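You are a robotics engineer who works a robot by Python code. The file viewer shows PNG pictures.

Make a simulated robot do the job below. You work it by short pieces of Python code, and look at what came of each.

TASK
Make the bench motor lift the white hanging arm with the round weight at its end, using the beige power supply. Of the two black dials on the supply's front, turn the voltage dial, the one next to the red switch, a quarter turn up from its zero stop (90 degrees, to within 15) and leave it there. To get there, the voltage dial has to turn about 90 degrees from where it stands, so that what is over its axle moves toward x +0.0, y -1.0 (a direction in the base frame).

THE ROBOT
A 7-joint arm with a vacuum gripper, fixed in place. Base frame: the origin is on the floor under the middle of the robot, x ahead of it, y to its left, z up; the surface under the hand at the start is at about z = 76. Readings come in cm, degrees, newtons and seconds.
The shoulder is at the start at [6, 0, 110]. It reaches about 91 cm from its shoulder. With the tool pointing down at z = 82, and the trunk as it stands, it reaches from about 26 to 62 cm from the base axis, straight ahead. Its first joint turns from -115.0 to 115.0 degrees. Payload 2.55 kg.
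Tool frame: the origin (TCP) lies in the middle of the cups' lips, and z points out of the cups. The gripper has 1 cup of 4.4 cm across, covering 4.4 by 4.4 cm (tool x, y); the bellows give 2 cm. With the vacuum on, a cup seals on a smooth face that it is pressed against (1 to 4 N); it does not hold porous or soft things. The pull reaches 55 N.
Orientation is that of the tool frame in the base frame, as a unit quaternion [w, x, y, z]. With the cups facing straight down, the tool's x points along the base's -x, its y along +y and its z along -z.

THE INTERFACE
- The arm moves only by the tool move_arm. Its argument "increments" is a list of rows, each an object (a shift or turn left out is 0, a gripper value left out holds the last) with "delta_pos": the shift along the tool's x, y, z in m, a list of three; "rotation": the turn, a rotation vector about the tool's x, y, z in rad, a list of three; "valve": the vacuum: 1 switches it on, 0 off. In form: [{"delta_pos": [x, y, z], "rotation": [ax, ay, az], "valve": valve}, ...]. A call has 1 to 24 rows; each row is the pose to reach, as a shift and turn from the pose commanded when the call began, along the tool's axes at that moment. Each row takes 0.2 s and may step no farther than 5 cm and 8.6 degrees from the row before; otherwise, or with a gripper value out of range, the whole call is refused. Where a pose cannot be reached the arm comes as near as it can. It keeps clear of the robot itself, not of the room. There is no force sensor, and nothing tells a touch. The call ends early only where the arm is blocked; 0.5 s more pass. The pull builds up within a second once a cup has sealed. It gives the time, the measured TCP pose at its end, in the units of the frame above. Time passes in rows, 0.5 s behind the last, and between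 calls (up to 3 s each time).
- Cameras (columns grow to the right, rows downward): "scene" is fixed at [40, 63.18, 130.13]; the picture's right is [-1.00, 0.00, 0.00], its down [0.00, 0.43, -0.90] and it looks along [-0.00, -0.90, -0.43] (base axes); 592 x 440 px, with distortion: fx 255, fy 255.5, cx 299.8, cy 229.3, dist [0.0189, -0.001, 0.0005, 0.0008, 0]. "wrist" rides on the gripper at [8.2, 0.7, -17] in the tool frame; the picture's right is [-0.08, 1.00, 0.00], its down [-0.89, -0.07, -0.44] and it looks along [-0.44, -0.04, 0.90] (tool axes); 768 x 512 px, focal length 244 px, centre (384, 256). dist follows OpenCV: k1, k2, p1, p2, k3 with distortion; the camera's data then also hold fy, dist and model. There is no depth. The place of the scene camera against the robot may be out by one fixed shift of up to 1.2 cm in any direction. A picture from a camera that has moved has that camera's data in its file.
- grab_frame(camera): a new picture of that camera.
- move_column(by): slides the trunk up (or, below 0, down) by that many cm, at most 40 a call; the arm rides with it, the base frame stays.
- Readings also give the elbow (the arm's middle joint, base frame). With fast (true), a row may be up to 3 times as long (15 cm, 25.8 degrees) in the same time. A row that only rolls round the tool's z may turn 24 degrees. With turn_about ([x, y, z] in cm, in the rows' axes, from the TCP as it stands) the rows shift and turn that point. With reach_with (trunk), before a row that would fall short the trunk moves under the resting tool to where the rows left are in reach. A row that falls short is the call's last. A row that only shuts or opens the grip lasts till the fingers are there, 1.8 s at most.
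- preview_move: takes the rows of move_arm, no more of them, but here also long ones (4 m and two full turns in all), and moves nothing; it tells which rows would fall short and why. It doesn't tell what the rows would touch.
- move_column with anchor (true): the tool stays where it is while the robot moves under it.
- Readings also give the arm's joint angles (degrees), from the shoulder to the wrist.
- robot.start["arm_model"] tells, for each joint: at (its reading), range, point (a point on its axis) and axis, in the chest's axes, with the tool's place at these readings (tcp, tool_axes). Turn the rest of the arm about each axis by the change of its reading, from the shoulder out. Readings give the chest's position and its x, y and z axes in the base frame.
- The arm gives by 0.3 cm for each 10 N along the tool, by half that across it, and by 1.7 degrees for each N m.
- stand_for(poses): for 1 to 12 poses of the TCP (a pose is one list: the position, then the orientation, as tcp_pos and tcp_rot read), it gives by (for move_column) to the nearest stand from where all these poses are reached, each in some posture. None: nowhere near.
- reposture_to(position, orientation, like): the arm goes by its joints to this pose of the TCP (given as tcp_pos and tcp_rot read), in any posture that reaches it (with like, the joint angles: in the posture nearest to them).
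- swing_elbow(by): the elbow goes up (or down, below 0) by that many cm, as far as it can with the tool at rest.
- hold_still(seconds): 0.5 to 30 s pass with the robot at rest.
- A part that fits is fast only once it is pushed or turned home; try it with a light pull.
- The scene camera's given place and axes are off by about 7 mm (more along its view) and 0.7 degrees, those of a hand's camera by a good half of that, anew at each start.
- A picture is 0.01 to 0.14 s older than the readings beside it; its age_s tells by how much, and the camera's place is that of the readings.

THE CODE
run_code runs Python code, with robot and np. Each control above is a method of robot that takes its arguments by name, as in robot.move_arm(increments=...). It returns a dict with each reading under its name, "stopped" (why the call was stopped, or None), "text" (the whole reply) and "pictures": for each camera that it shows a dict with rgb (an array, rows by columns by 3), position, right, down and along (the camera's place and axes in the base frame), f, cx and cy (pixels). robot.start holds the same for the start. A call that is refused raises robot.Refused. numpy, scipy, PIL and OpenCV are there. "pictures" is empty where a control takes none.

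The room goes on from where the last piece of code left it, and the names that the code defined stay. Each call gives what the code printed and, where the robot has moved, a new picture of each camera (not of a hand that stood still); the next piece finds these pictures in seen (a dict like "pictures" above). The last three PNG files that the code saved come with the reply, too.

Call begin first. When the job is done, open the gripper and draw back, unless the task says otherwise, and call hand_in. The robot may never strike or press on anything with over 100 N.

Request:
begin()

```text
The code runs in /workdir/runs/start0.
time: 0.0
tcp_pos: [47.85, -10.09, 94.02]
tcp_rot: [-0.001, 0.0, 1.0, 0.001]
joint angles: [13.6, 13.2, 19.7, 92.1, 0.0, 55.0, -13.5]
elbow: [20.65, -3.6, 136.75]
trunk travel left (down, up): [-65.2, 33.8]
chest position: [0.04, -0.02, 110.07]
chest axes: [[1.0, -0.0004, -0.0008], [0.0004, 1.0, -0.0007], [0.0008, 0.0007, 1.0]]
at 0 s; pictures: scene, wrist
```

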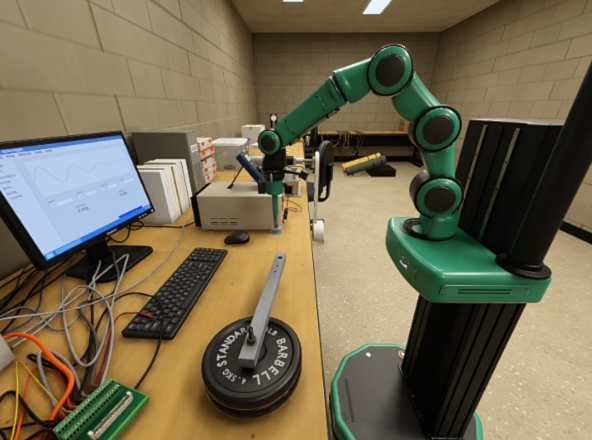

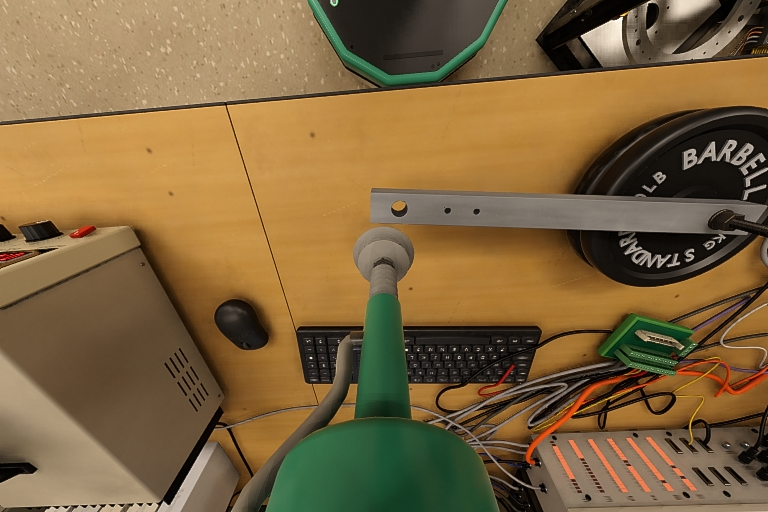

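```python
from PIL import Image
import cv2, pprint
s=robot.start
for k,v in s.items():
    if k!='pictures': print(k, v)
for c,p in s['pictures'].items():
    print(c,{k:v for k,v in p.items() if k!='rgb'})
im=Image.fromarray(s['pictures']['scene']['rgb']); im.crop((170,100,370,270)).resize((1200,1020),Image.LANCZOS).save('a.png')
im=Image.fromarray(s['pictures']['wrist']['rgb']); im.crop((0,180,200,330)).resize((1200,900),Image.LANCZOS).save('b.png')
```

```text
stopped None
text time: 0.0
tcp_pos: [47.85, -10.09, 94.02]
tcp_rot: [-0.001, 0.0, 1.0, 0.001]
joint angles: [13.6, 13.2, 19.7, 92.1, 0.0, 55.0, -13.5]
elbow: [20.65, -3.6, 136.75]
trunk travel left (down, up): [-65.2, 33.8]
chest position: [0.04, -0.02, 110.07]
chest axes: [[1.0, -0.0004, -0.0008], [0.0004, 1.0, -0.0007], [0.0008, 0.0007, 1.0]]
time 0.0
tcp_pos [47.85, -10.09, 94.02]
tcp_rot [-0.001, 0.0, 1.0, 0.001]
joint angles [13.6, 13.2, 19.7, 92.1, 0.0, 55.0, -13.5]
elbow [20.65, -3.6, 136.75]
trunk travel left (down, up) [-65.2, 33.8]
chest position [0.04, -0.02, 110.07]
chest axes [[1.0, -0.0004, -0.0008], [0.0004, 1.0, -0.0007], [0.0008, 0.0007, 1.0]]
arm_model {'at': [13.55, 13.17, 19.69, 92.14, 0.0, 55.0, -13.53], 'range': [[-112.0, 112.0], [-18.0, 155.0], [-26.0, 95.0], [2.0, 147.0], [-164.0, 164.0], [-115.0, 55.0], [-172.0, 172.0]], 'point': [[5.92, -0.07, -9.97], [5.92, -0.08, 0.03], [9.38, -0.93, 15.3], [20.56, -3.63, 26.55], [30.62, -6.05, 23.68], [47.76, -10.17, 11.35], [47.76, -10.17, 4.35]], 'axis': [[0.0008, 0.0007, -1.0], [0.2343, 0.9722, 0.0009], [0.2343, 0.9722, 0.0009], [0.2343, 0.9722, 0.0009], [0.7968, -0.1915, -0.573], [0.2343, 0.9722, 0.0009], [0.0008, 0.0007, -1.0]], 'slides': [False, False, False, False, False, False, False], 'tcp': [47.78, -10.15, -15.95], 'tool_axes': [[-1.0, 0.0004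, -0.0008], [0.0004, 1.0, 0.0007], [0.0008, 0.0007, -1.0]]}
scene {'position': array([ 40.  ,  63.18, 130.13]), 'right': array([-1.e+00,  1.e-04,  0.e+00]), 'down': array([ 0.    ,  0.4303, -0.9027]), 'along': array([-1.000e-04, -9.027e-01, -4.303e-01]), 'f': 255.0, 'cx': 299.8, 'cy': 229.3, 'fy': 255.5, 'dist': array([ 0.0189, -0.001 ,  0.0005,  0.0008,  0.    ]), 'model': 'radial', 'age_s': 0.095}
wrist {'position': array([ 39.71,  -9.29, 110.98]), 'right': array([7.950e-02, 9.968e-01, 2.000e-04]), 'down': array([ 0.8934, -0.0713,  0.4436]), 'along': array([ 0.4422, -0.0351, -0.8962]), 'f': 243.6, 'cx': 384.0, 'cy': 256.0, 'age_s': 0.023}
at 0 s; pictures: a.png, b.png
```

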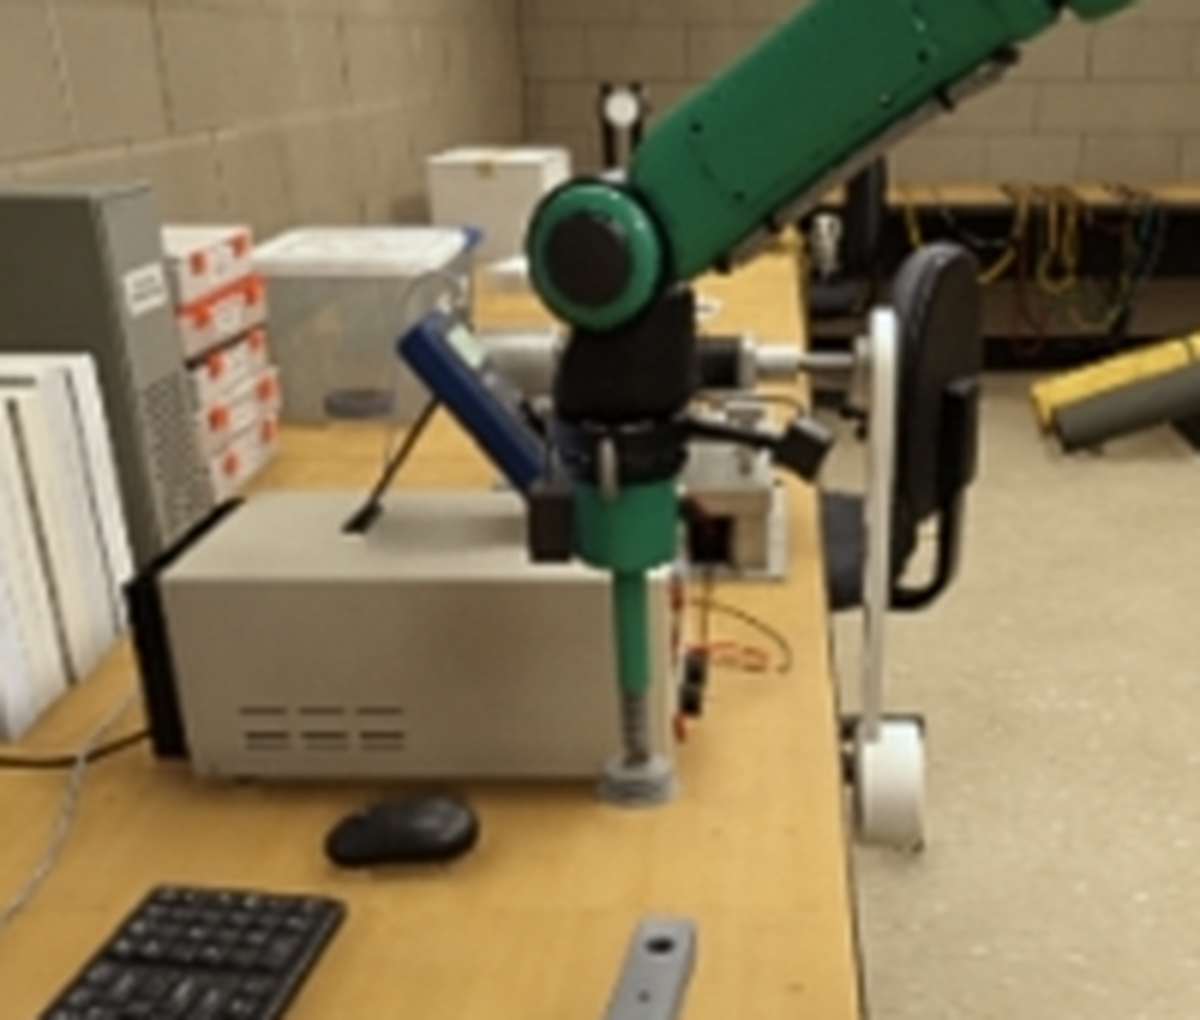

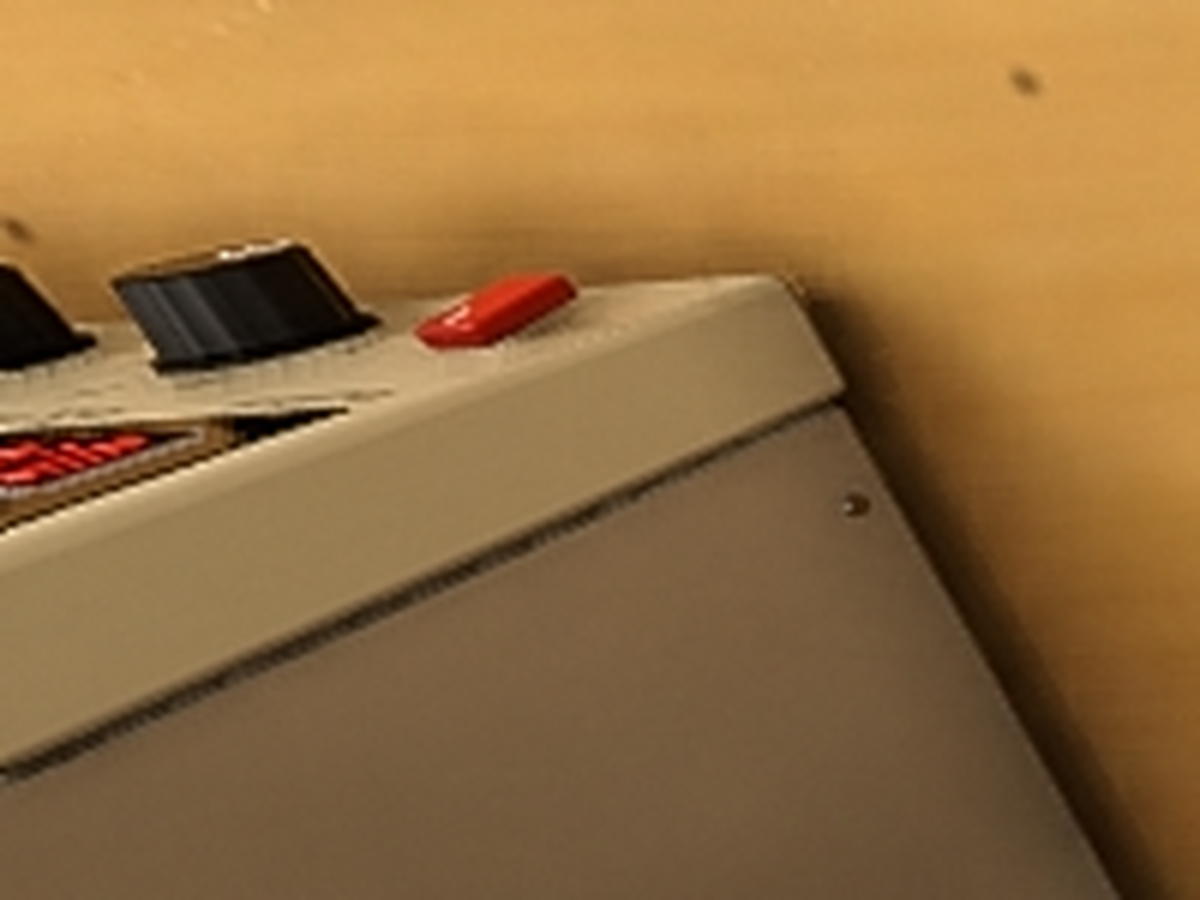

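```python
from scipy.spatial.transform import Rotation as Ro
np.set_printoptions(precision=2,suppress=True)
def ray(p,u,v):
    if 'dist' in p and p.get('dist') is not None:
        K=np.array([[p['f'],0,p['cx']],[0,p.get('fy',p['f']),p['cy']],[0,0,1]])
        x,y=cv2.undistortPoints(np.array([[[u,v]]],float),K,np.array(p['dist']))[0,0]
    else:
        x,y=(u-p['cx'])/p['f'],(v-p['cy'])/p['f']
    d=p['along']+x*p['right']+y*p['down']
    return np.array(p['position']),d/np.linalg.norm(d)
def hit(p,u,v,ax,val):
    o,d=ray(p,u,v); return o+d*(val-o[ax])/d[ax]
def tri(obs):
    A=np.zeros((3,3));b=np.zeros(3);R=[]
    for p,u,v in obs:
        o,d=ray(p,u,v);M=np.eye(3)-np.outer(d,d);A+=M;b+=M@o;R.append((o,M))
    x=np.linalg.solve(A,b)
    return x,[round(float(np.linalg.norm(M@(x-o))),2) for o,M in R]
def proj(p,X):
    d=np.array(X,float)-p['position'];z=d@p['along'];x=d@p['right']/z;y=d@p['down']/z
    if 'dist' in p:
        r2=x*x+y*y;k=1+p['dist'][0]*r2+p['dist'][1]*r2*r2;x*=k;y*=k
    return np.array([p['cx']+p['f']*x,p['cy']+p.get('fy',p['f'])*y])
S0=s['pictures']['scene'];W0=s['pictures']['wrist']
print('switch',tri([(S0,170+683/6,100+727/6),(W0,500/6,180+305/6)]))
print('dial',tri([(S0,170+700/6,100+700/6),(W0,210/6,180+262/6)]))
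print('corner',hit(W0,780/6,180+280/6,2,76))
print('edge',hit(W0,0,124,2,76),hit(W0,700,60,2,76), hit(S0,314,250,2,76))
print('weight',hit(S0,319,232,0,30))
print('mouse',hit(W0,242,324,2,78),hit(S0,237,238,2,78))
print('barend',tri([(W0,399,209),(S0,280,257.5)]))
```

```text
switch (array([ 47.75, -49.69,  80.69]), [0.05, 0.05])
dial (array([ 46.53, -55.91,  80.38]), [0.1, 0.1])
corner [ 48.98 -48.54  76.  ]
edge [ 34.56 -57.53  76.  ] [34.87 27.43 76.  ] [ 34.   -30.14  76.  ]
weight [ 30.   -55.98  71.77]
mouse [ 67.26 -36.45  78.  ] [ 67.82 -37.25  78.  ]
barend (array([46.6 , -8.26, 85.91]), [0.13, 0.13])
at 0 s; pictures: none, as the robot has not moved
```

```python
def q2R(q): return Ro.from_quat([q[1],q[2],q[3],q[0]])
def R2q(R):
    x,y,z,w=R.as_quat(); return [w,x,y,z]
st={'p':np.array(s['tcp_pos'],float),'R':q2R(s['tcp_rot']),'r':s}
def upd(r):
    st['r']=r; st['p']=np.array(r['tcp_pos'],float); st['R']=q2R(r['tcp_rot'])
def rows_to(p,R,step=4.0,astep=7.0,p0=None,R0=None,nmin=1):
    p0=st['p'] if p0 is None else p0; R0=st['R'] if R0 is None else R0
    dp=R0.inv().apply(np.array(p,float)-p0); rv=(R0.inv()*R).as_rotvec()
    n=int(max(nmin,np.ceil(np.linalg.norm(dp)/step),np.ceil(np.degrees(np.linalg.norm(rv))/astep)))
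    return [{'delta_pos':list(dp*i/n/100),'rotation':list(rv*i/n)} for i in range(1,n+1)]
def show(r):
    print({k:r[k] for k in ['time','tcp_pos','tcp_rot','joint angles','elbow','chest position','stopped']})
def go(p,R=None,step=4.0,astep=7.0,**kw):
    R=st['R'] if R is None else R
    rows=rows_to(p,R,step,astep)
    assert len(rows)<=24,len(rows)
    r=robot.move_arm(increments=rows,**kw); upd(r); show(r); return r
def prev(p,R=None):
    R=st['R'] if R is None else R
    r=robot.preview_move(increments=rows_to(p,R)); print(r['text'])
Rdown=q2R([0,0,1,0])
prev([36,-38,102],Rdown)
r=go([36,-38,102],Rdown)
print(r['text'])
```

```text
would fall short: row 3, 4, 5, 6, 7, 8 (row 3: joint 3, 6 at its end (1 is at the shoulder); short by 3.1 cm and 1.0 degrees; the last pose is in reach with the trunk moved by 10.0 cm; with reach_with the robot looks for a place from which the rows are in reach)
{'time': 1.6, 'tcp_pos': [44.42, -17.89, 96.2], 'tcp_rot': [0.005, 0.0, 1.0, -0.003], 'joint angles': [25.0, 10.6, 19.6, 94.2, 0.0, 54.9, -25.0], 'elbow': [18.61, -5.7, 138.71], 'chest position': [0.08, 0.03, 111.23], 'stopped': None}
time: 1.6
tcp_pos: [44.42, -17.89, 96.2]
tcp_rot: [0.005, 0.0, 1.0, -0.003]
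joint angles: [25.0, 10.6, 19.6, 94.2, 0.0, 54.9, -25.0]
elbow: [18.61, -5.7, 138.71]
out of reach, approached as far as the arm can: row 3 (row 3: joint 3, 6 at its end (1 is at the shoulder); short by 3.0 cm and 1.0 degrees)
joints allow a turn about the tool's z of: [190.0, -140.0]
trunk travel left (down, up): [-65.2, 33.8]
chest position: [0.08, 0.03, 111.23]
chest axes: [[1.0, 0.0, -0.0006], [0.0, 1.0, -0.0005], [0.0006, 0.0005, 1.0]]
at 2 s; pictures: scene, wrist
```

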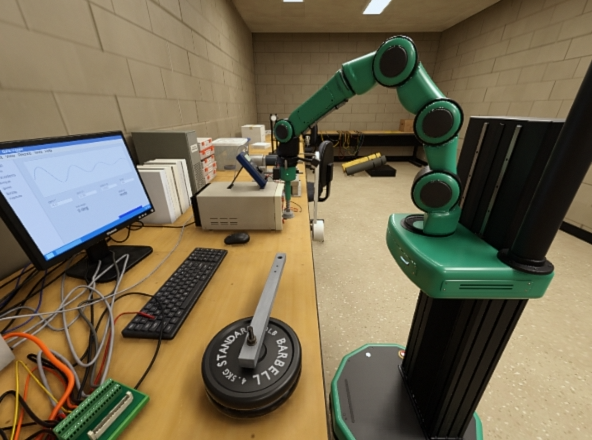

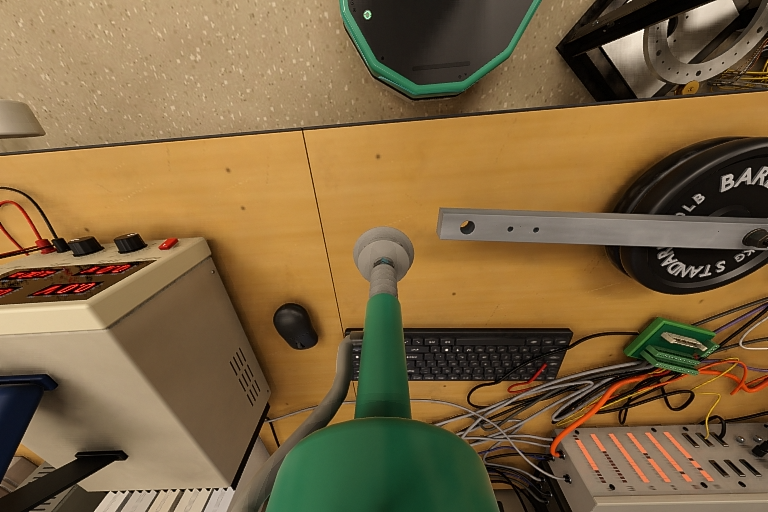

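```python
W1=seen['wrist']
am=s['arm_model']
AT=np.array(am['at']);PT=np.array(am['point']);AX=np.array(am['axis']);RG=np.array(am['range'])
AX=AX/np.linalg.norm(AX,axis=1)[:,None]
def fk(q,cz=110.07,all=False):
    R=np.eye(3);t=np.zeros(3);pts=[]
    for i in range(7):
        pts.append(R@PT[i]+t)
        Ri=Ro.from_rotvec(AX[i]*np.radians(q[i]-AT[i])).as_matrix()
        t=R@(PT[i]-Ri@PT[i])+t;R=R@Ri
    c=np.array([0.04,0,cz])
    p=R@np.array(am['tcp'])+t+c;Rt=Ro.from_matrix(R@np.array(am['tool_axes']).T)
    return (p,Rt,np.array(pts)+c) if all else (p,Rt)
print(fk(st['r']['joint angles'],111.23)[0],st['p'])
from scipy.optimize import least_squares
def ik(p,R,q0,cz,w=0.002):
    def f(q):
        a,b=fk(q,cz);return np.r_[a-p,np.degrees((b*R.inv()).as_rotvec())*0.5,w*(q-q0)]
    o=least_squares(f,np.clip(q0,RG[:,0]+.1,RG[:,1]-.1),bounds=(RG[:,0],RG[:,1]));return o.x,np.linalg.norm(o.fun[:6])
def Rx(roll,pitch=0,yaw=0):
    # tool z along +x, tool x up at roll=0
    B=Ro.from_matrix(np.array([[0,0,1],[0,-1,0],[1,0,0]],float).T)
    return Ro.from_euler('z',yaw,degrees=True)*Ro.from_euler('y',pitch,degrees=True)*B*Ro.from_euler('z',roll,degrees=True)
print(Rx(0).as_matrix())
for cz in [90,100,111]:
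  for roll in [-45,45]:
    for q0 in ([77,40,20,70,90,-80,0],[77,40,20,70,-90,-80,0]):
        q,e=ik(np.array([46,-55,81.]),Rx(roll),np.array(q0,float),cz)
        print(cz,roll,q,round(e,2))
print('dial1',tri([(W0,210/6,180+262/6),(W1,127,236)]))
print('weight',hit(W1,20,101,0,29),hit(W1,45,135,0,33))
im=Image.fromarray(W1['rgb']); im.crop((0,80,260,340)).resize((1040,1040),Image.LANCZOS).save('b.png')
im=Image.fromarray(seen['scene']['rgb']); im.crop((220,120,350,260)).resize((1040,1120),Image.LANCZOS).save('a.png')
```

```text
[ 44.32 -17.95  96.23] [ 44.42 -17.89  96.2 ]
[[ 0.  0.  1.]
 [ 0. -1.  0.]
 [ 1.  0.  0.]]
90 -45 [69.93 24.83 87.73  2.   98.43 55.   19.1 ] 9.06
90 -45 [  76.94   52.54   39.23   31.74  -82.74  -79.12 -169.25] 0.0
90 45 [ 69.93  24.83  87.72   2.    98.43  55.   109.11] 9.06
90 45 [ 76.94  56.73  24.26  46.75 -81.96 -79.68 -83.5 ] 0.0
100 -45 [ 69.78  41.17  79.68   2.   100.92  55.    10.59] 9.7
100 -45 [  76.95   71.53   36.1    18.62  -82.24  -79.48 -172.  ] 0.0
100 45 [ 69.78  41.17  79.67   2.   100.92  55.   100.59] 9.7
100 45 [ 76.95  74.1   20.67  37.07 -81.25 -80.28 -87.61] 0.0
111 -45 [ 69.64  66.18  61.26   2.   102.63  55.     3.97] 10.35
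111 -45 [  76.93  117.72  -12.25   19.02  -82.53  -78.98 -170.23] 0.19
111 45 [ 69.64  66.17  61.25   2.   102.63  55.    93.98] 10.35
111 45 [ 76.94 117.58 -12.25  19.29 -82.5  -79.   -80.36] 0.19
dial1 (array([ 46.19, -54.18,  81.48]), [0.0, 0.0])
weight [ 29.   -62.47  77.15] [ 33.   -60.17  78.66]
at 2 s; pictures: b.png, a.png
```

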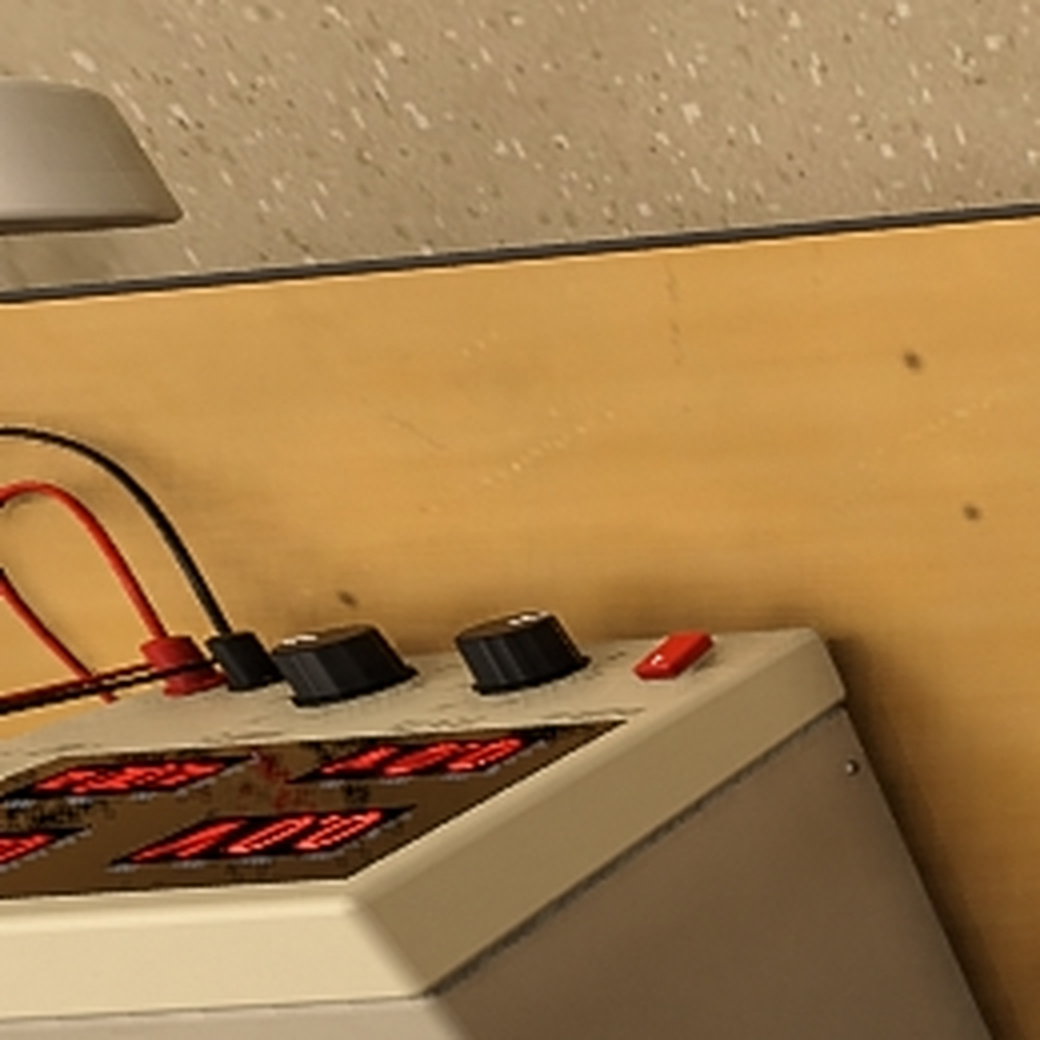

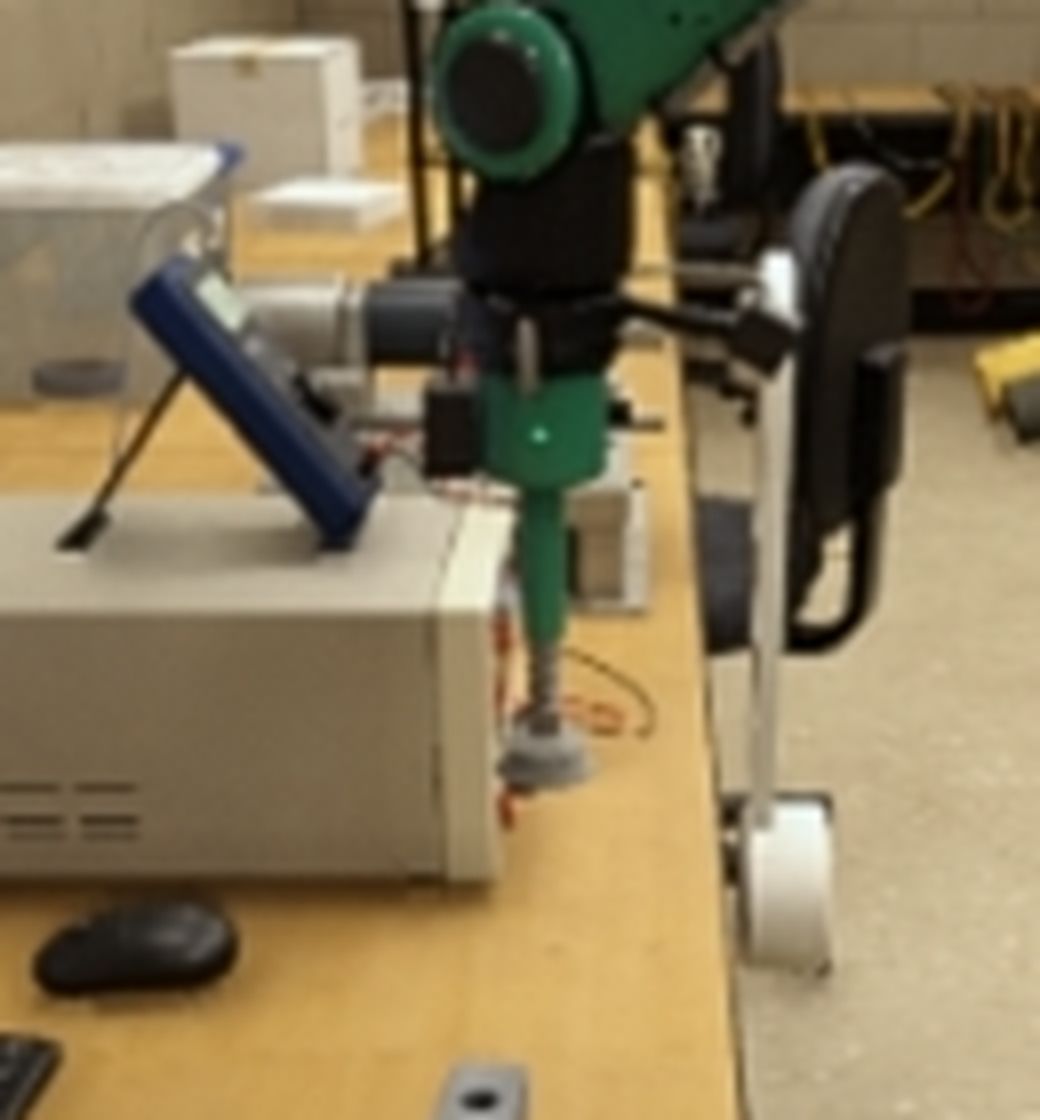

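```python
S1=seen['scene']
print('weight',tri([(S1,220+790/8,120+880/8),(W1,10,120)]))
for y in (-80,-90,-100): print(hit(S0,316.5,160,1,y),hit(S0,319,232,1,y))
q0=np.array(st['r']['joint angles'])
for cz,P in [(121,[42,-42,106]),(126,[42,-42,111])]:
    q,e=ik(np.array(P,float),Rx(0),np.array([77,40,20,70,-90,-80,-120.]),cz);print(q,e)
    for t in np.linspace(0,1,11):
        a,b,pts=fk(q0+(q-q0)*t,cz,True);print(a,pts[5],pts[3])
print(robot.stand_for(poses=[[46,-54.5,81]+R2q(Rx(r)) for r in (-40,0,55)])['text'])
```

```text
weight (array([ 26.97, -98.81,  52.34]), [0.34, 0.34])
[ 30.81 -80.   104.04] [ 27.98 -80.    60.01]
[ 30.16 -90.   102.22] [ 27.15 -90.    55.12]
[  29.52 -100.    100.39] [  26.31 -100.     50.22]
[  78.23   40.91   34.85   79.56  -79.3   -85.07 -155.82] 0.0006370669385905137
[ 44.32 -17.95 106.  ] [ 44.   -17.83 133.3 ] [ 18.5   -5.96 148.21]
[ 46.54 -26.65 104.11] [ 42.94 -21.72 130.72] [ 19.38  -7.96 147.13]
[ 48.13 -34.46 103.21] [ 41.34 -25.46 128.07] [ 19.91 -10.12 145.93]
[ 49.26 -40.92 102.96] [ 39.24 -28.98 125.38] [ 20.08 -12.38 144.63]
[ 50.01 -45.75 103.05] [ 36.66 -32.2  122.64] [ 19.87 -14.67 143.24]
[ 50.37 -48.83 103.24] [ 33.66 -35.05 119.87] [ 19.28 -16.94 141.75]
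[ 50.25 -50.16 103.43] [ 30.3  -37.47 117.08] [ 18.33 -19.12 140.18]
[ 49.51 -49.87 103.65] [ 26.65 -39.41 114.29] [ 17.02 -21.16 138.54]
[ 47.98 -48.18 104.03] [ 22.77 -40.82 111.5 ] [ 15.39 -23.   136.83]
[ 45.51 -45.43 104.76] [ 18.76 -41.69 108.74] [ 13.48 -24.59 135.07]
[ 42. -42. 106.] [ 14.7  -41.99 106.01] [ 11.32 -25.89 133.27]
[  78.23   40.91   34.85   79.56  -79.3   -85.07 -155.82] 0.0006370669385905137
[ 44.32 -17.95 111.  ] [ 44.   -17.83 138.3 ] [ 18.5   -5.96 153.21]
[ 46.54 -26.65 109.11] [ 42.94 -21.72 135.72] [ 19.38  -7.96 152.13]
[ 48.13 -34.46 108.21] [ 41.34 -25.46 133.07] [ 19.91 -10.12 150.93]
[ 49.26 -40.92 107.96] [ 39.24 -28.98 130.38] [ 20.08 -12.38 149.63]
[ 50.01 -45.75 108.05] [ 36.66 -32.2  127.64] [ 19.87 -14.67 148.24]
[ 50.37 -48.83 108.24] [ 33.66 -35.05 124.87] [ 19.28 -16.94 146.75]
[ 50.25 -50.16 108.43] [ 30.3  -37.47 122.08] [ 18.33 -19.12 145.18]
[ 49.51 -49.87 108.65] [ 26.65 -39.41 119.29] [ 17.02 -21.16 143.54]
[ 47.98 -48.18 109.03] [ 22.77 -40.82 116.5 ] [ 15.39 -23.   141.83]
[ 45.51 -45.43 109.76] [ 18.76 -41.69 113.74] [ 13.48 -24.59 140.07]
[ 42. -42. 111.] [ 14.7  -41.99 111.01] [ 11.32 -25.89 138.27]
by: -30.0
at 2 s; pictures: scene, wrist
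```

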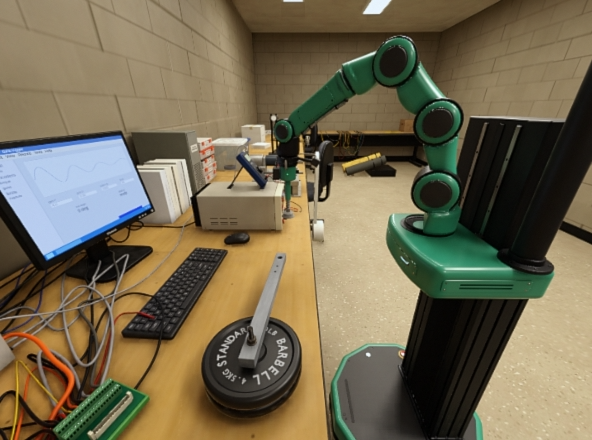

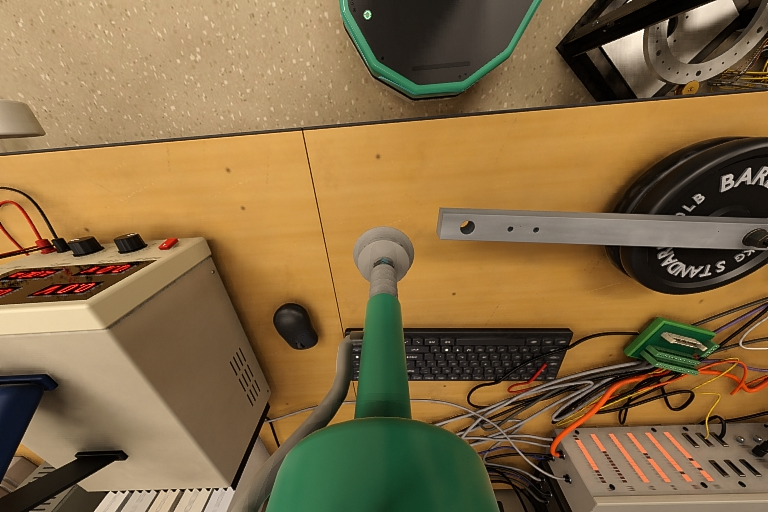

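```python
r=robot.move_column(by=20);upd(r);show(r)
r=robot.reposture_to(position=[41,-42,116],orientation=R2q(Rx(0)),like=[78,41,35,79,-79,-85,-155]);upd(r);print(r['text'])
```

```text
{'time': 4.6, 'tcp_pos': [44.28, -17.74, 116.03], 'tcp_rot': [0.004, 0.0, 1.0, -0.003], 'joint angles': [24.9, 10.7, 19.2, 94.5, 0.0, 54.9, -24.9], 'elbow': [18.92, -5.73, 158.28], 'chest position': [0.05, 0.03, 131.16], 'stopped': None}
time: 9.6
tcp_pos: [41.0, -42.04, 116.16]
tcp_rot: [-0.002, 0.708, 0.0, 0.706]
joint angles: [79.5, 38.4, 39.1, 77.1, -80.7, -85.4, -154.9]
elbow: [10.77, -25.6, 143.19]
trunk travel left (down, up): [-86.4, 12.6]
chest position: [-0.05, -0.1, 130.94]
chest axes: [[1.0, 0.0, 0.0002], [0.0, 1.0, 0.0008], [-0.0002, -0.0008, 1.0]]
at 10 s; pictures: scene, wrist
```

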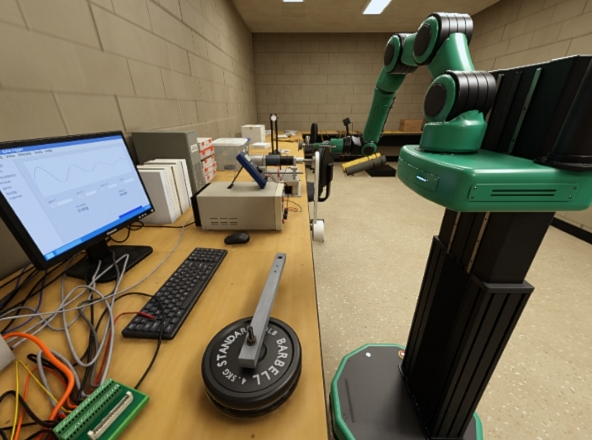

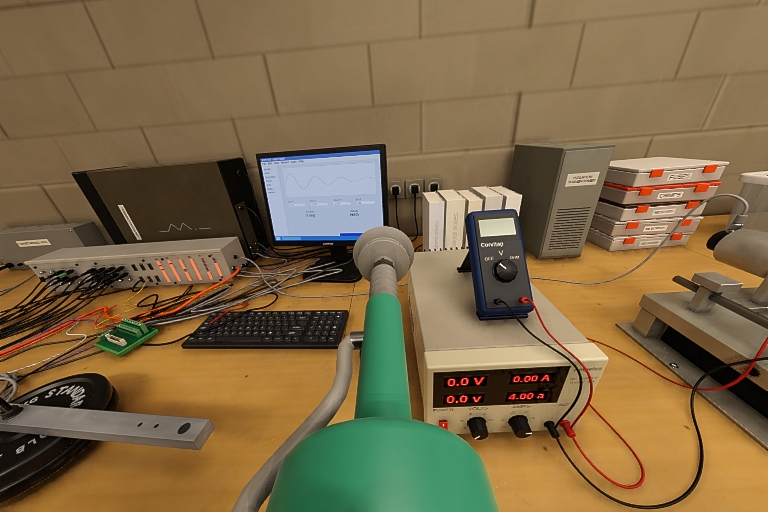

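```python
W2=seen['wrist'];S2=seen['scene']
r=robot.move_column(by=-24);upd(r);show(r)
r=go([40,-46,90],Rx(0))
W3=r['pictures']['wrist'];S3=r['pictures']['scene']
def crop(p,box,name,k=None):
    im=Image.fromarray(p['rgb']).crop(box);k=k or 1100//max(im.size)
    im.resize((im.size[0]*k,im.size[1]*k),Image.LANCZOS).save(name);print(name,box,k)
crop(W3,(380,180,680,420),'b.png',4)
crop(S3,(240,130,400,250),'a.png',7)
```

```text
{'time': 16.7, 'tcp_pos': [41.07, -41.98, 91.97], 'tcp_rot': [-0.003, 0.708, 0.001, 0.706], 'joint angles': [79.5, 39.8, 40.1, 75.2, -80.7, -85.5, -155.3], 'elbow': [10.59, -25.78, 119.5], 'chest position': [-0.06, -0.04, 107.85], 'stopped': None}
{'time': 17.6, 'tcp_pos': [39.99, -46.23, 90.05], 'tcp_rot': [0.001, 0.705, -0.002, 0.709], 'joint angles': [81.7, 49.5, 36.1, 65.0, -82.4, -86.2, -150.8], 'elbow': [10.03, -27.37, 115.8], 'chest position': [-0.07, -0.08, 107.83], 'stopped': None}
Traceback (most recent call last):
  File "code7", line 5, in <module>
    W3=r['pictures']['wrist'];S3=r['pictures']['scene']
       ~~~~~~~~~~~~~^^^^^^^^^
KeyError: 'wrist'
at 18 s; pictures: scene, wrist
```

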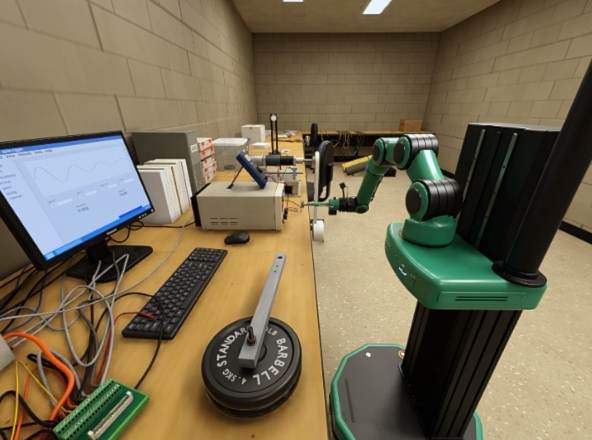

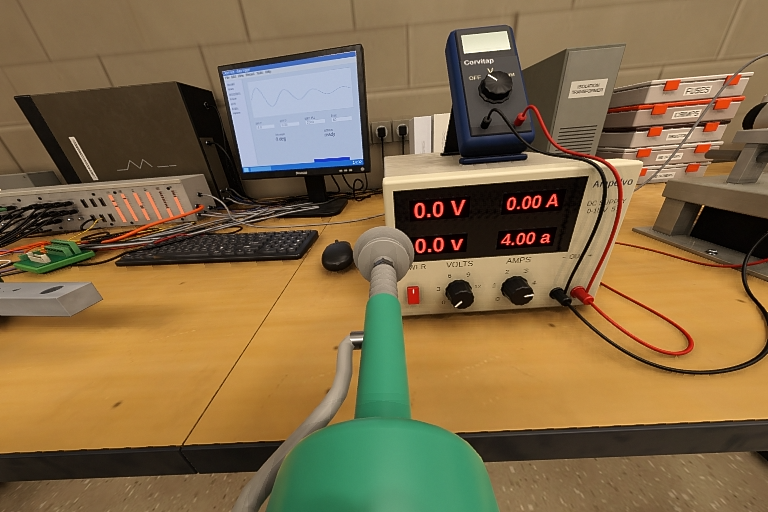

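```python
W3=seen['wrist'];S3=seen['scene']
def crop(p,box,name,k=None):
    im=Image.fromarray(p['rgb']).crop(box);k=k or 1100//max(im.size)
    im.resize((im.size[0]*k,im.size[1]*k),Image.LANCZOS).save(name);print(name,box,k)
crop(W3,(400,245,550,325),'b.png',8)
crop(W2,(420,390,570,460),'c.png',8)
crop(S3,(240,130,400,250),'a.png',7)
```

```text
b.png (400, 245, 550, 325) 8
c.png (420, 390, 570, 460) 8
a.png (240, 130, 400, 250) 7
at 18 s; pictures: b.png, c.png, a.png
```

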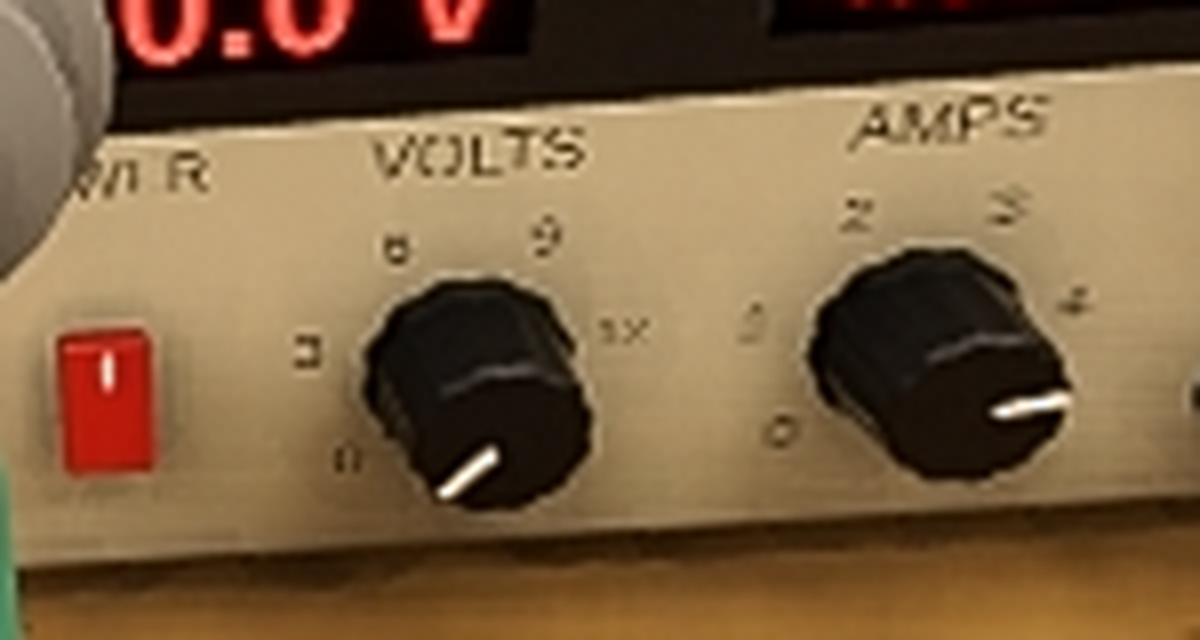

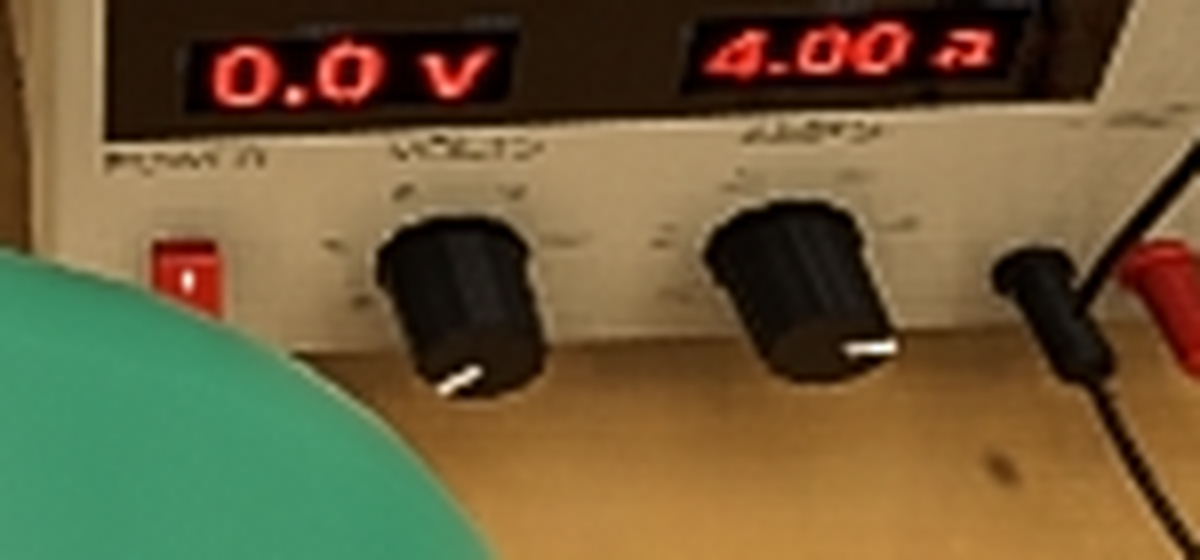

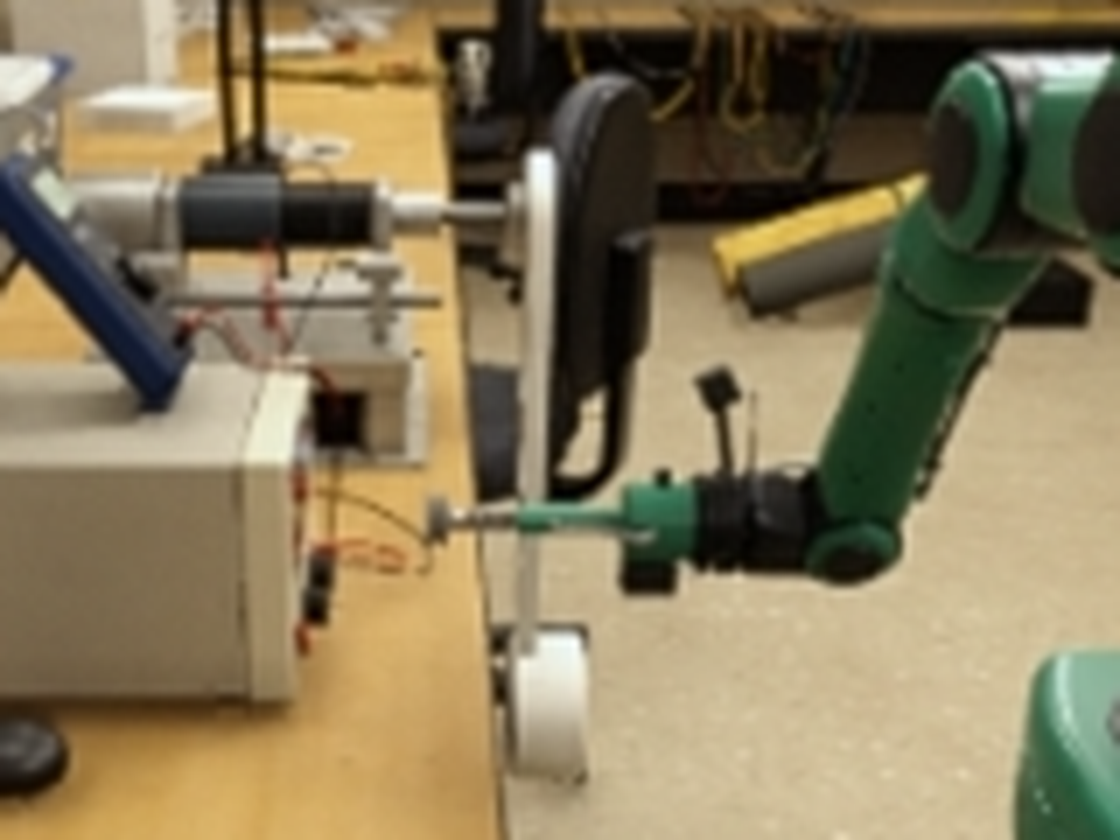

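```python
a=lambda u,v:(W3,400+u/8,245+v/8)
b=lambda u,v:(W2,420+u/8,390+v/8)
c=lambda u,v:(W1,u/4,80+v/4)
d=lambda u,v:(W0,u/6,180+v/6)
print('face c',tri([a(507,442),b(482,365)]))
print('mark tip',tri([a(442,497),b(440,392)]),tri([a(442,497),b(440,392),c(543,614),d(290,243)]))
print('mark in',tri([a(497,452),b(480,370)]),tri([a(497,452),b(480,370),c(505,620),d(222,255)]))
print('amps tip',tri([a(1070,398),b(897,346)]))
print('amps in',tri([a(995,413),b(845,349)]))
print('switch mark',tri([a(107,370),b(188,281)]),tri([a(107,370),b(188,281),c(660,660),d(460,318)]))
print('6',tri([a(397,248),b(403,191)]),'9',tri([a(547,238),b(516,190)]),'3',tri([a(307,352),b(335,245)]),'0',tri([a(348,460),b(360,300)]))
for X in (46,46.3):
  print([hit(*a(u,v),0,X) for u,v in [(420,445),(594,425),(507,372),(510,510),(507,442)]])
print([hit(*a(u,v),0,48.4) for u,v in [(363,375),(578,355),(472,278)]])
```

```text
face c (array([ 45.51, -54.26,  81.16]), [0.05, 0.05])
mark tip (array([ 45.52, -53.46,  80.26]), [0.01, 0.01]) (array([ 45.94, -53.64,  80.28]), [0.3, 0.4, 0.41, 0.27])
mark in (array([ 45.52, -54.19,  81.  ]), [0.0, 0.0]) (array([ 45.92, -54.37,  80.96]), [0.24, 0.37, 0.35, 0.26])
amps tip (array([ 45.49, -62.1 ,  81.28]), [0.02, 0.02])
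amps in (array([ 45.62, -61.21,  81.01]), [0.04, 0.04])
switch mark (array([ 46.89, -48.82,  81.88]), [0.04, 0.04]) (array([ 47.47, -48.96,  81.75]), [0.22, 0.47, 0.36, 0.31])
6 (array([ 47.73, -53.23,  83.11]), [0.01, 0.01]) 9 (array([ 47.62, -55.41,  83.17]), [0.01, 0.01]) 3 (array([ 47.7 , -51.95,  81.41]), [0.01, 0.01]) 0 (array([ 47.75, -52.63,  79.32]), [0.0, 0.0])
[array([ 46.  , -53.23,  80.84]), array([ 46.  , -55.71,  80.99]), array([ 46.  , -54.41,  82.01]), array([ 46.  , -54.6 ,  79.56]), array([ 46.  , -54.48,  80.79])]
[array([ 46.3 , -53.32,  80.61]), array([ 46.3 , -55.83,  80.76]), array([ 46.3 , -54.51,  81.79]), array([ 46.3 , -54.7 ,  79.31]), array([ 46.3 , -54.58,  80.56])]
[array([ 48.4 , -52.97,  80.43]), array([ 48.4 , -56.29,  80.53]), array([ 48.4 , -54.58,  82.07])]
at 18 s; pictures: none, as the robot has not moved
```

```python
print('edge',tri([(W0,226,103),(W1,303,130),(W3,183,447)]))
r=robot.move_column(by=-12,anchor=True);upd(r);show(r)
views=[]
def snap():
    g=robot.grab_frame(camera='wrist');return g['pictures']['wrist']
def snapS():
    g=robot.grab_frame(camera='scene');return g['pictures']['scene']
for roll in (-25,30,90):
    prev([36,-54.3,84],Rx(roll))
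    r=go([36,-54.3,84],Rx(roll))
    robot.hold_still(seconds=0.5)
    w=snap();views.append((w,st['p'].copy(),st['R'],snapS()))
Image.fromarray(views[0][0]['rgb']).save('a.png');Image.fromarray(views[1][0]['rgb']).save('b.png')
```

```text
edge (array([ 34.72, -27.98,  76.32]), [0.09, 0.27, 0.25])
{'time': 21.0, 'tcp_pos': [40.01, -46.09, 90.24], 'tcp_rot': [0.001, 0.704, -0.003, 0.71], 'joint angles': [81.7, 42.1, 39.5, 66.4, -82.5, -85.7, -148.2], 'elbow': [9.67, -26.49, 115.14], 'chest position': [-0.1, -0.07, 104.68], 'stopped': None}
every row is in reach
{'time': 22.2, 'tcp_pos': [36.13, -54.27, 84.0], 'tcp_rot': [0.154, 0.692, 0.156, 0.688], 'joint angles': [87.0, 69.1, 28.7, 38.4, -88.1, -87.7, -161.5], 'elbow': [7.79, -29.66, 104.59], 'chest position': [-0.12, -0.12, 104.68], 'stopped': None}
every row is in reach
{'time': 24.7, 'tcp_pos': [35.65, -54.33, 84.03], 'tcp_rot': [-0.185, 0.681, -0.185, 0.684], 'joint angles': [87.4, 72.1, 21.9, 43.5, -87.9, -88.5, -107.3], 'elbow': [7.22, -30.56, 104.87], 'chest position': [-0.12, -0.11, 104.68], 'stopped': None}
every row is in reach
{'time': 27.3, 'tcp_pos': [36.13, -54.37, 83.98], 'tcp_rot': [-0.499, 0.499, -0.499, 0.503], 'joint angles': [87.0, 73.7, 16.3, 48.9, -87.5, -88.0, -49.1], 'elbow': [7.7, -30.71, 105.44], 'chest position': [-0.12, -0.11, 104.68], 'stopped': None}
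at 28 s; pictures: scene, wrist, a.png, b.png
```

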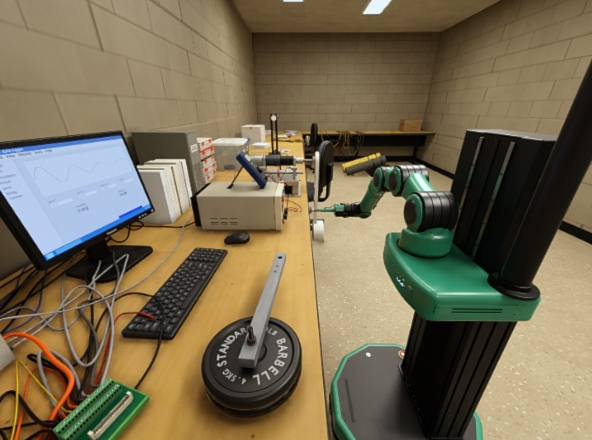

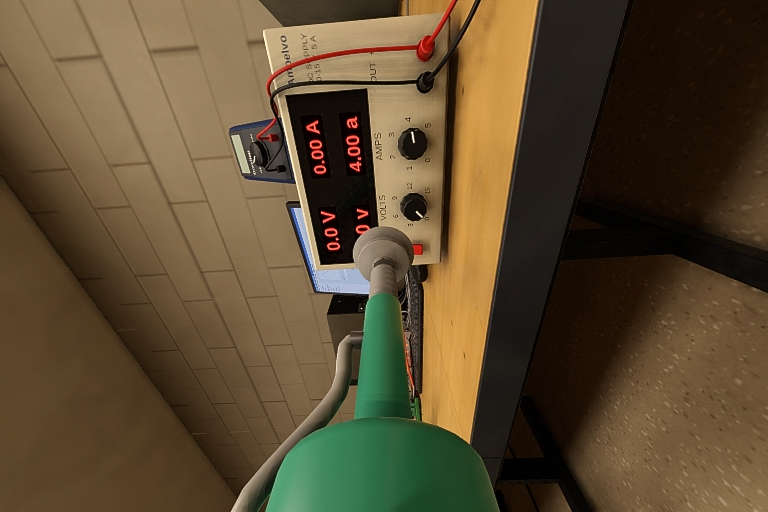

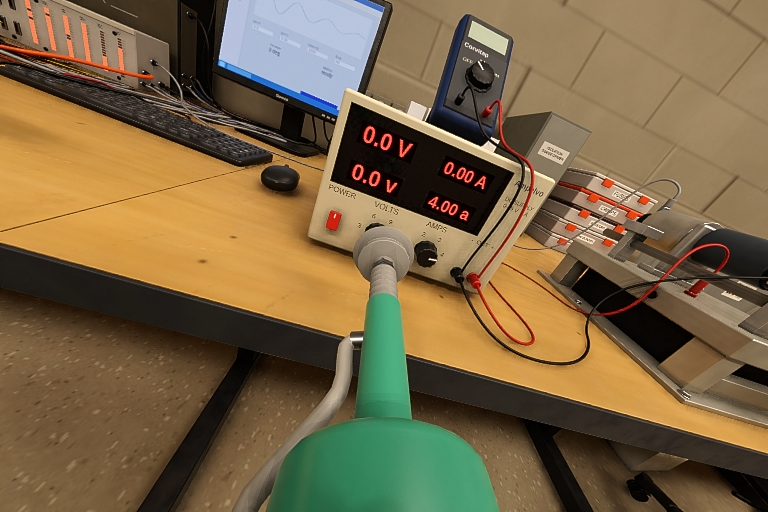

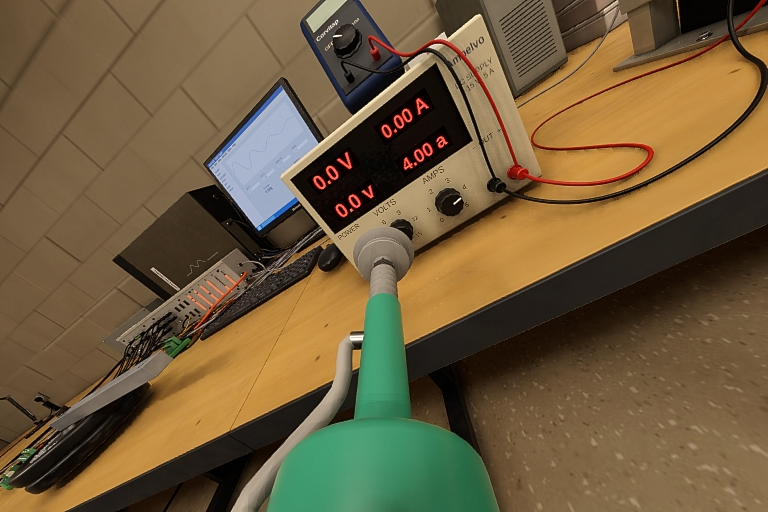

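```python
for roll in (130,90,45,0):
    r=go([36,-54.3,81.2],Rx(roll))
    r=robot.hold_still(seconds=0.5);upd(r)
    w=snap();views.append((w,st['p'].copy(),st['R'],snapS()))
    print(st['p'],w['position'])
def tile(ims,cols,name):
    w,h=ims[0].size;rows=(len(ims)+cols-1)//cols
    o=Image.new('RGB',(w*cols,h*rows))
    for i,m in enumerate(ims):o.paste(m,((i%cols)*w,(i//cols)*h))
    o.save(name)
tile([Image.fromarray(v[0]['rgb']).crop((354,175,414,235)).resize((600,600),Image.BICUBIC) for v in views[3:]],2,'a.png')
crop(views[-1][3],(270,180,370,250),'b.png',11)
```

```text
{'time': 29.4, 'tcp_pos': [36.04, -54.32, 81.18], 'tcp_rot': [0.641, -0.299, 0.641, -0.297], 'joint angles': [87.1, 80.8, 11.3, 47.1, -88.0, -88.1, -9.2], 'elbow': [7.44, -31.08, 103.11], 'chest position': [-0.12, -0.11, 104.68], 'stopped': None}
[ 36.04 -54.32  81.17] [ 18.92 -60.1   75.53]
{'time': 31.5, 'tcp_pos': [36.12, -54.32, 81.2], 'tcp_rot': [-0.501, 0.501, -0.5, 0.498], 'joint angles': [87.1, 78.8, 15.9, 44.1, -88.0, -88.0, -48.8], 'elbow': [7.69, -30.57, 102.87], 'chest position': [-0.12, -0.11, 104.68], 'stopped': None}
[ 36.12 -54.33  81.21] [ 19.11 -62.46  80.7 ]
{'time': 33.8, 'tcp_pos': [35.88, -54.17, 81.21], 'tcp_rot': [-0.269, 0.654, -0.269, 0.653], 'joint angles': [87.3, 76.9, 21.5, 39.4, -88.1, -88.1, -93.1], 'elbow': [7.62, -30.13, 102.34], 'chest position': [-0.11, -0.11, 104.68], 'stopped': None}
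[ 35.86 -54.17  81.21] [ 18.83 -60.48  86.69]
{'time': 36.1, 'tcp_pos': [36.2, -54.34, 81.29], 'tcp_rot': [0.002, 0.707, 0.0, 0.707], 'joint angles': [87.0, 76.0, 23.8, 37.2, -87.7, -87.9, -137.2], 'elbow': [7.66, -30.17, 102.05], 'chest position': [-0.09, -0.09, 104.42], 'stopped': None}
[ 36.   -54.35  81.23] [ 19.06 -55.03  89.45]
b.png (270, 180, 370, 250) 11
at 37 s; pictures: scene, wrist, a.png, b.png
```

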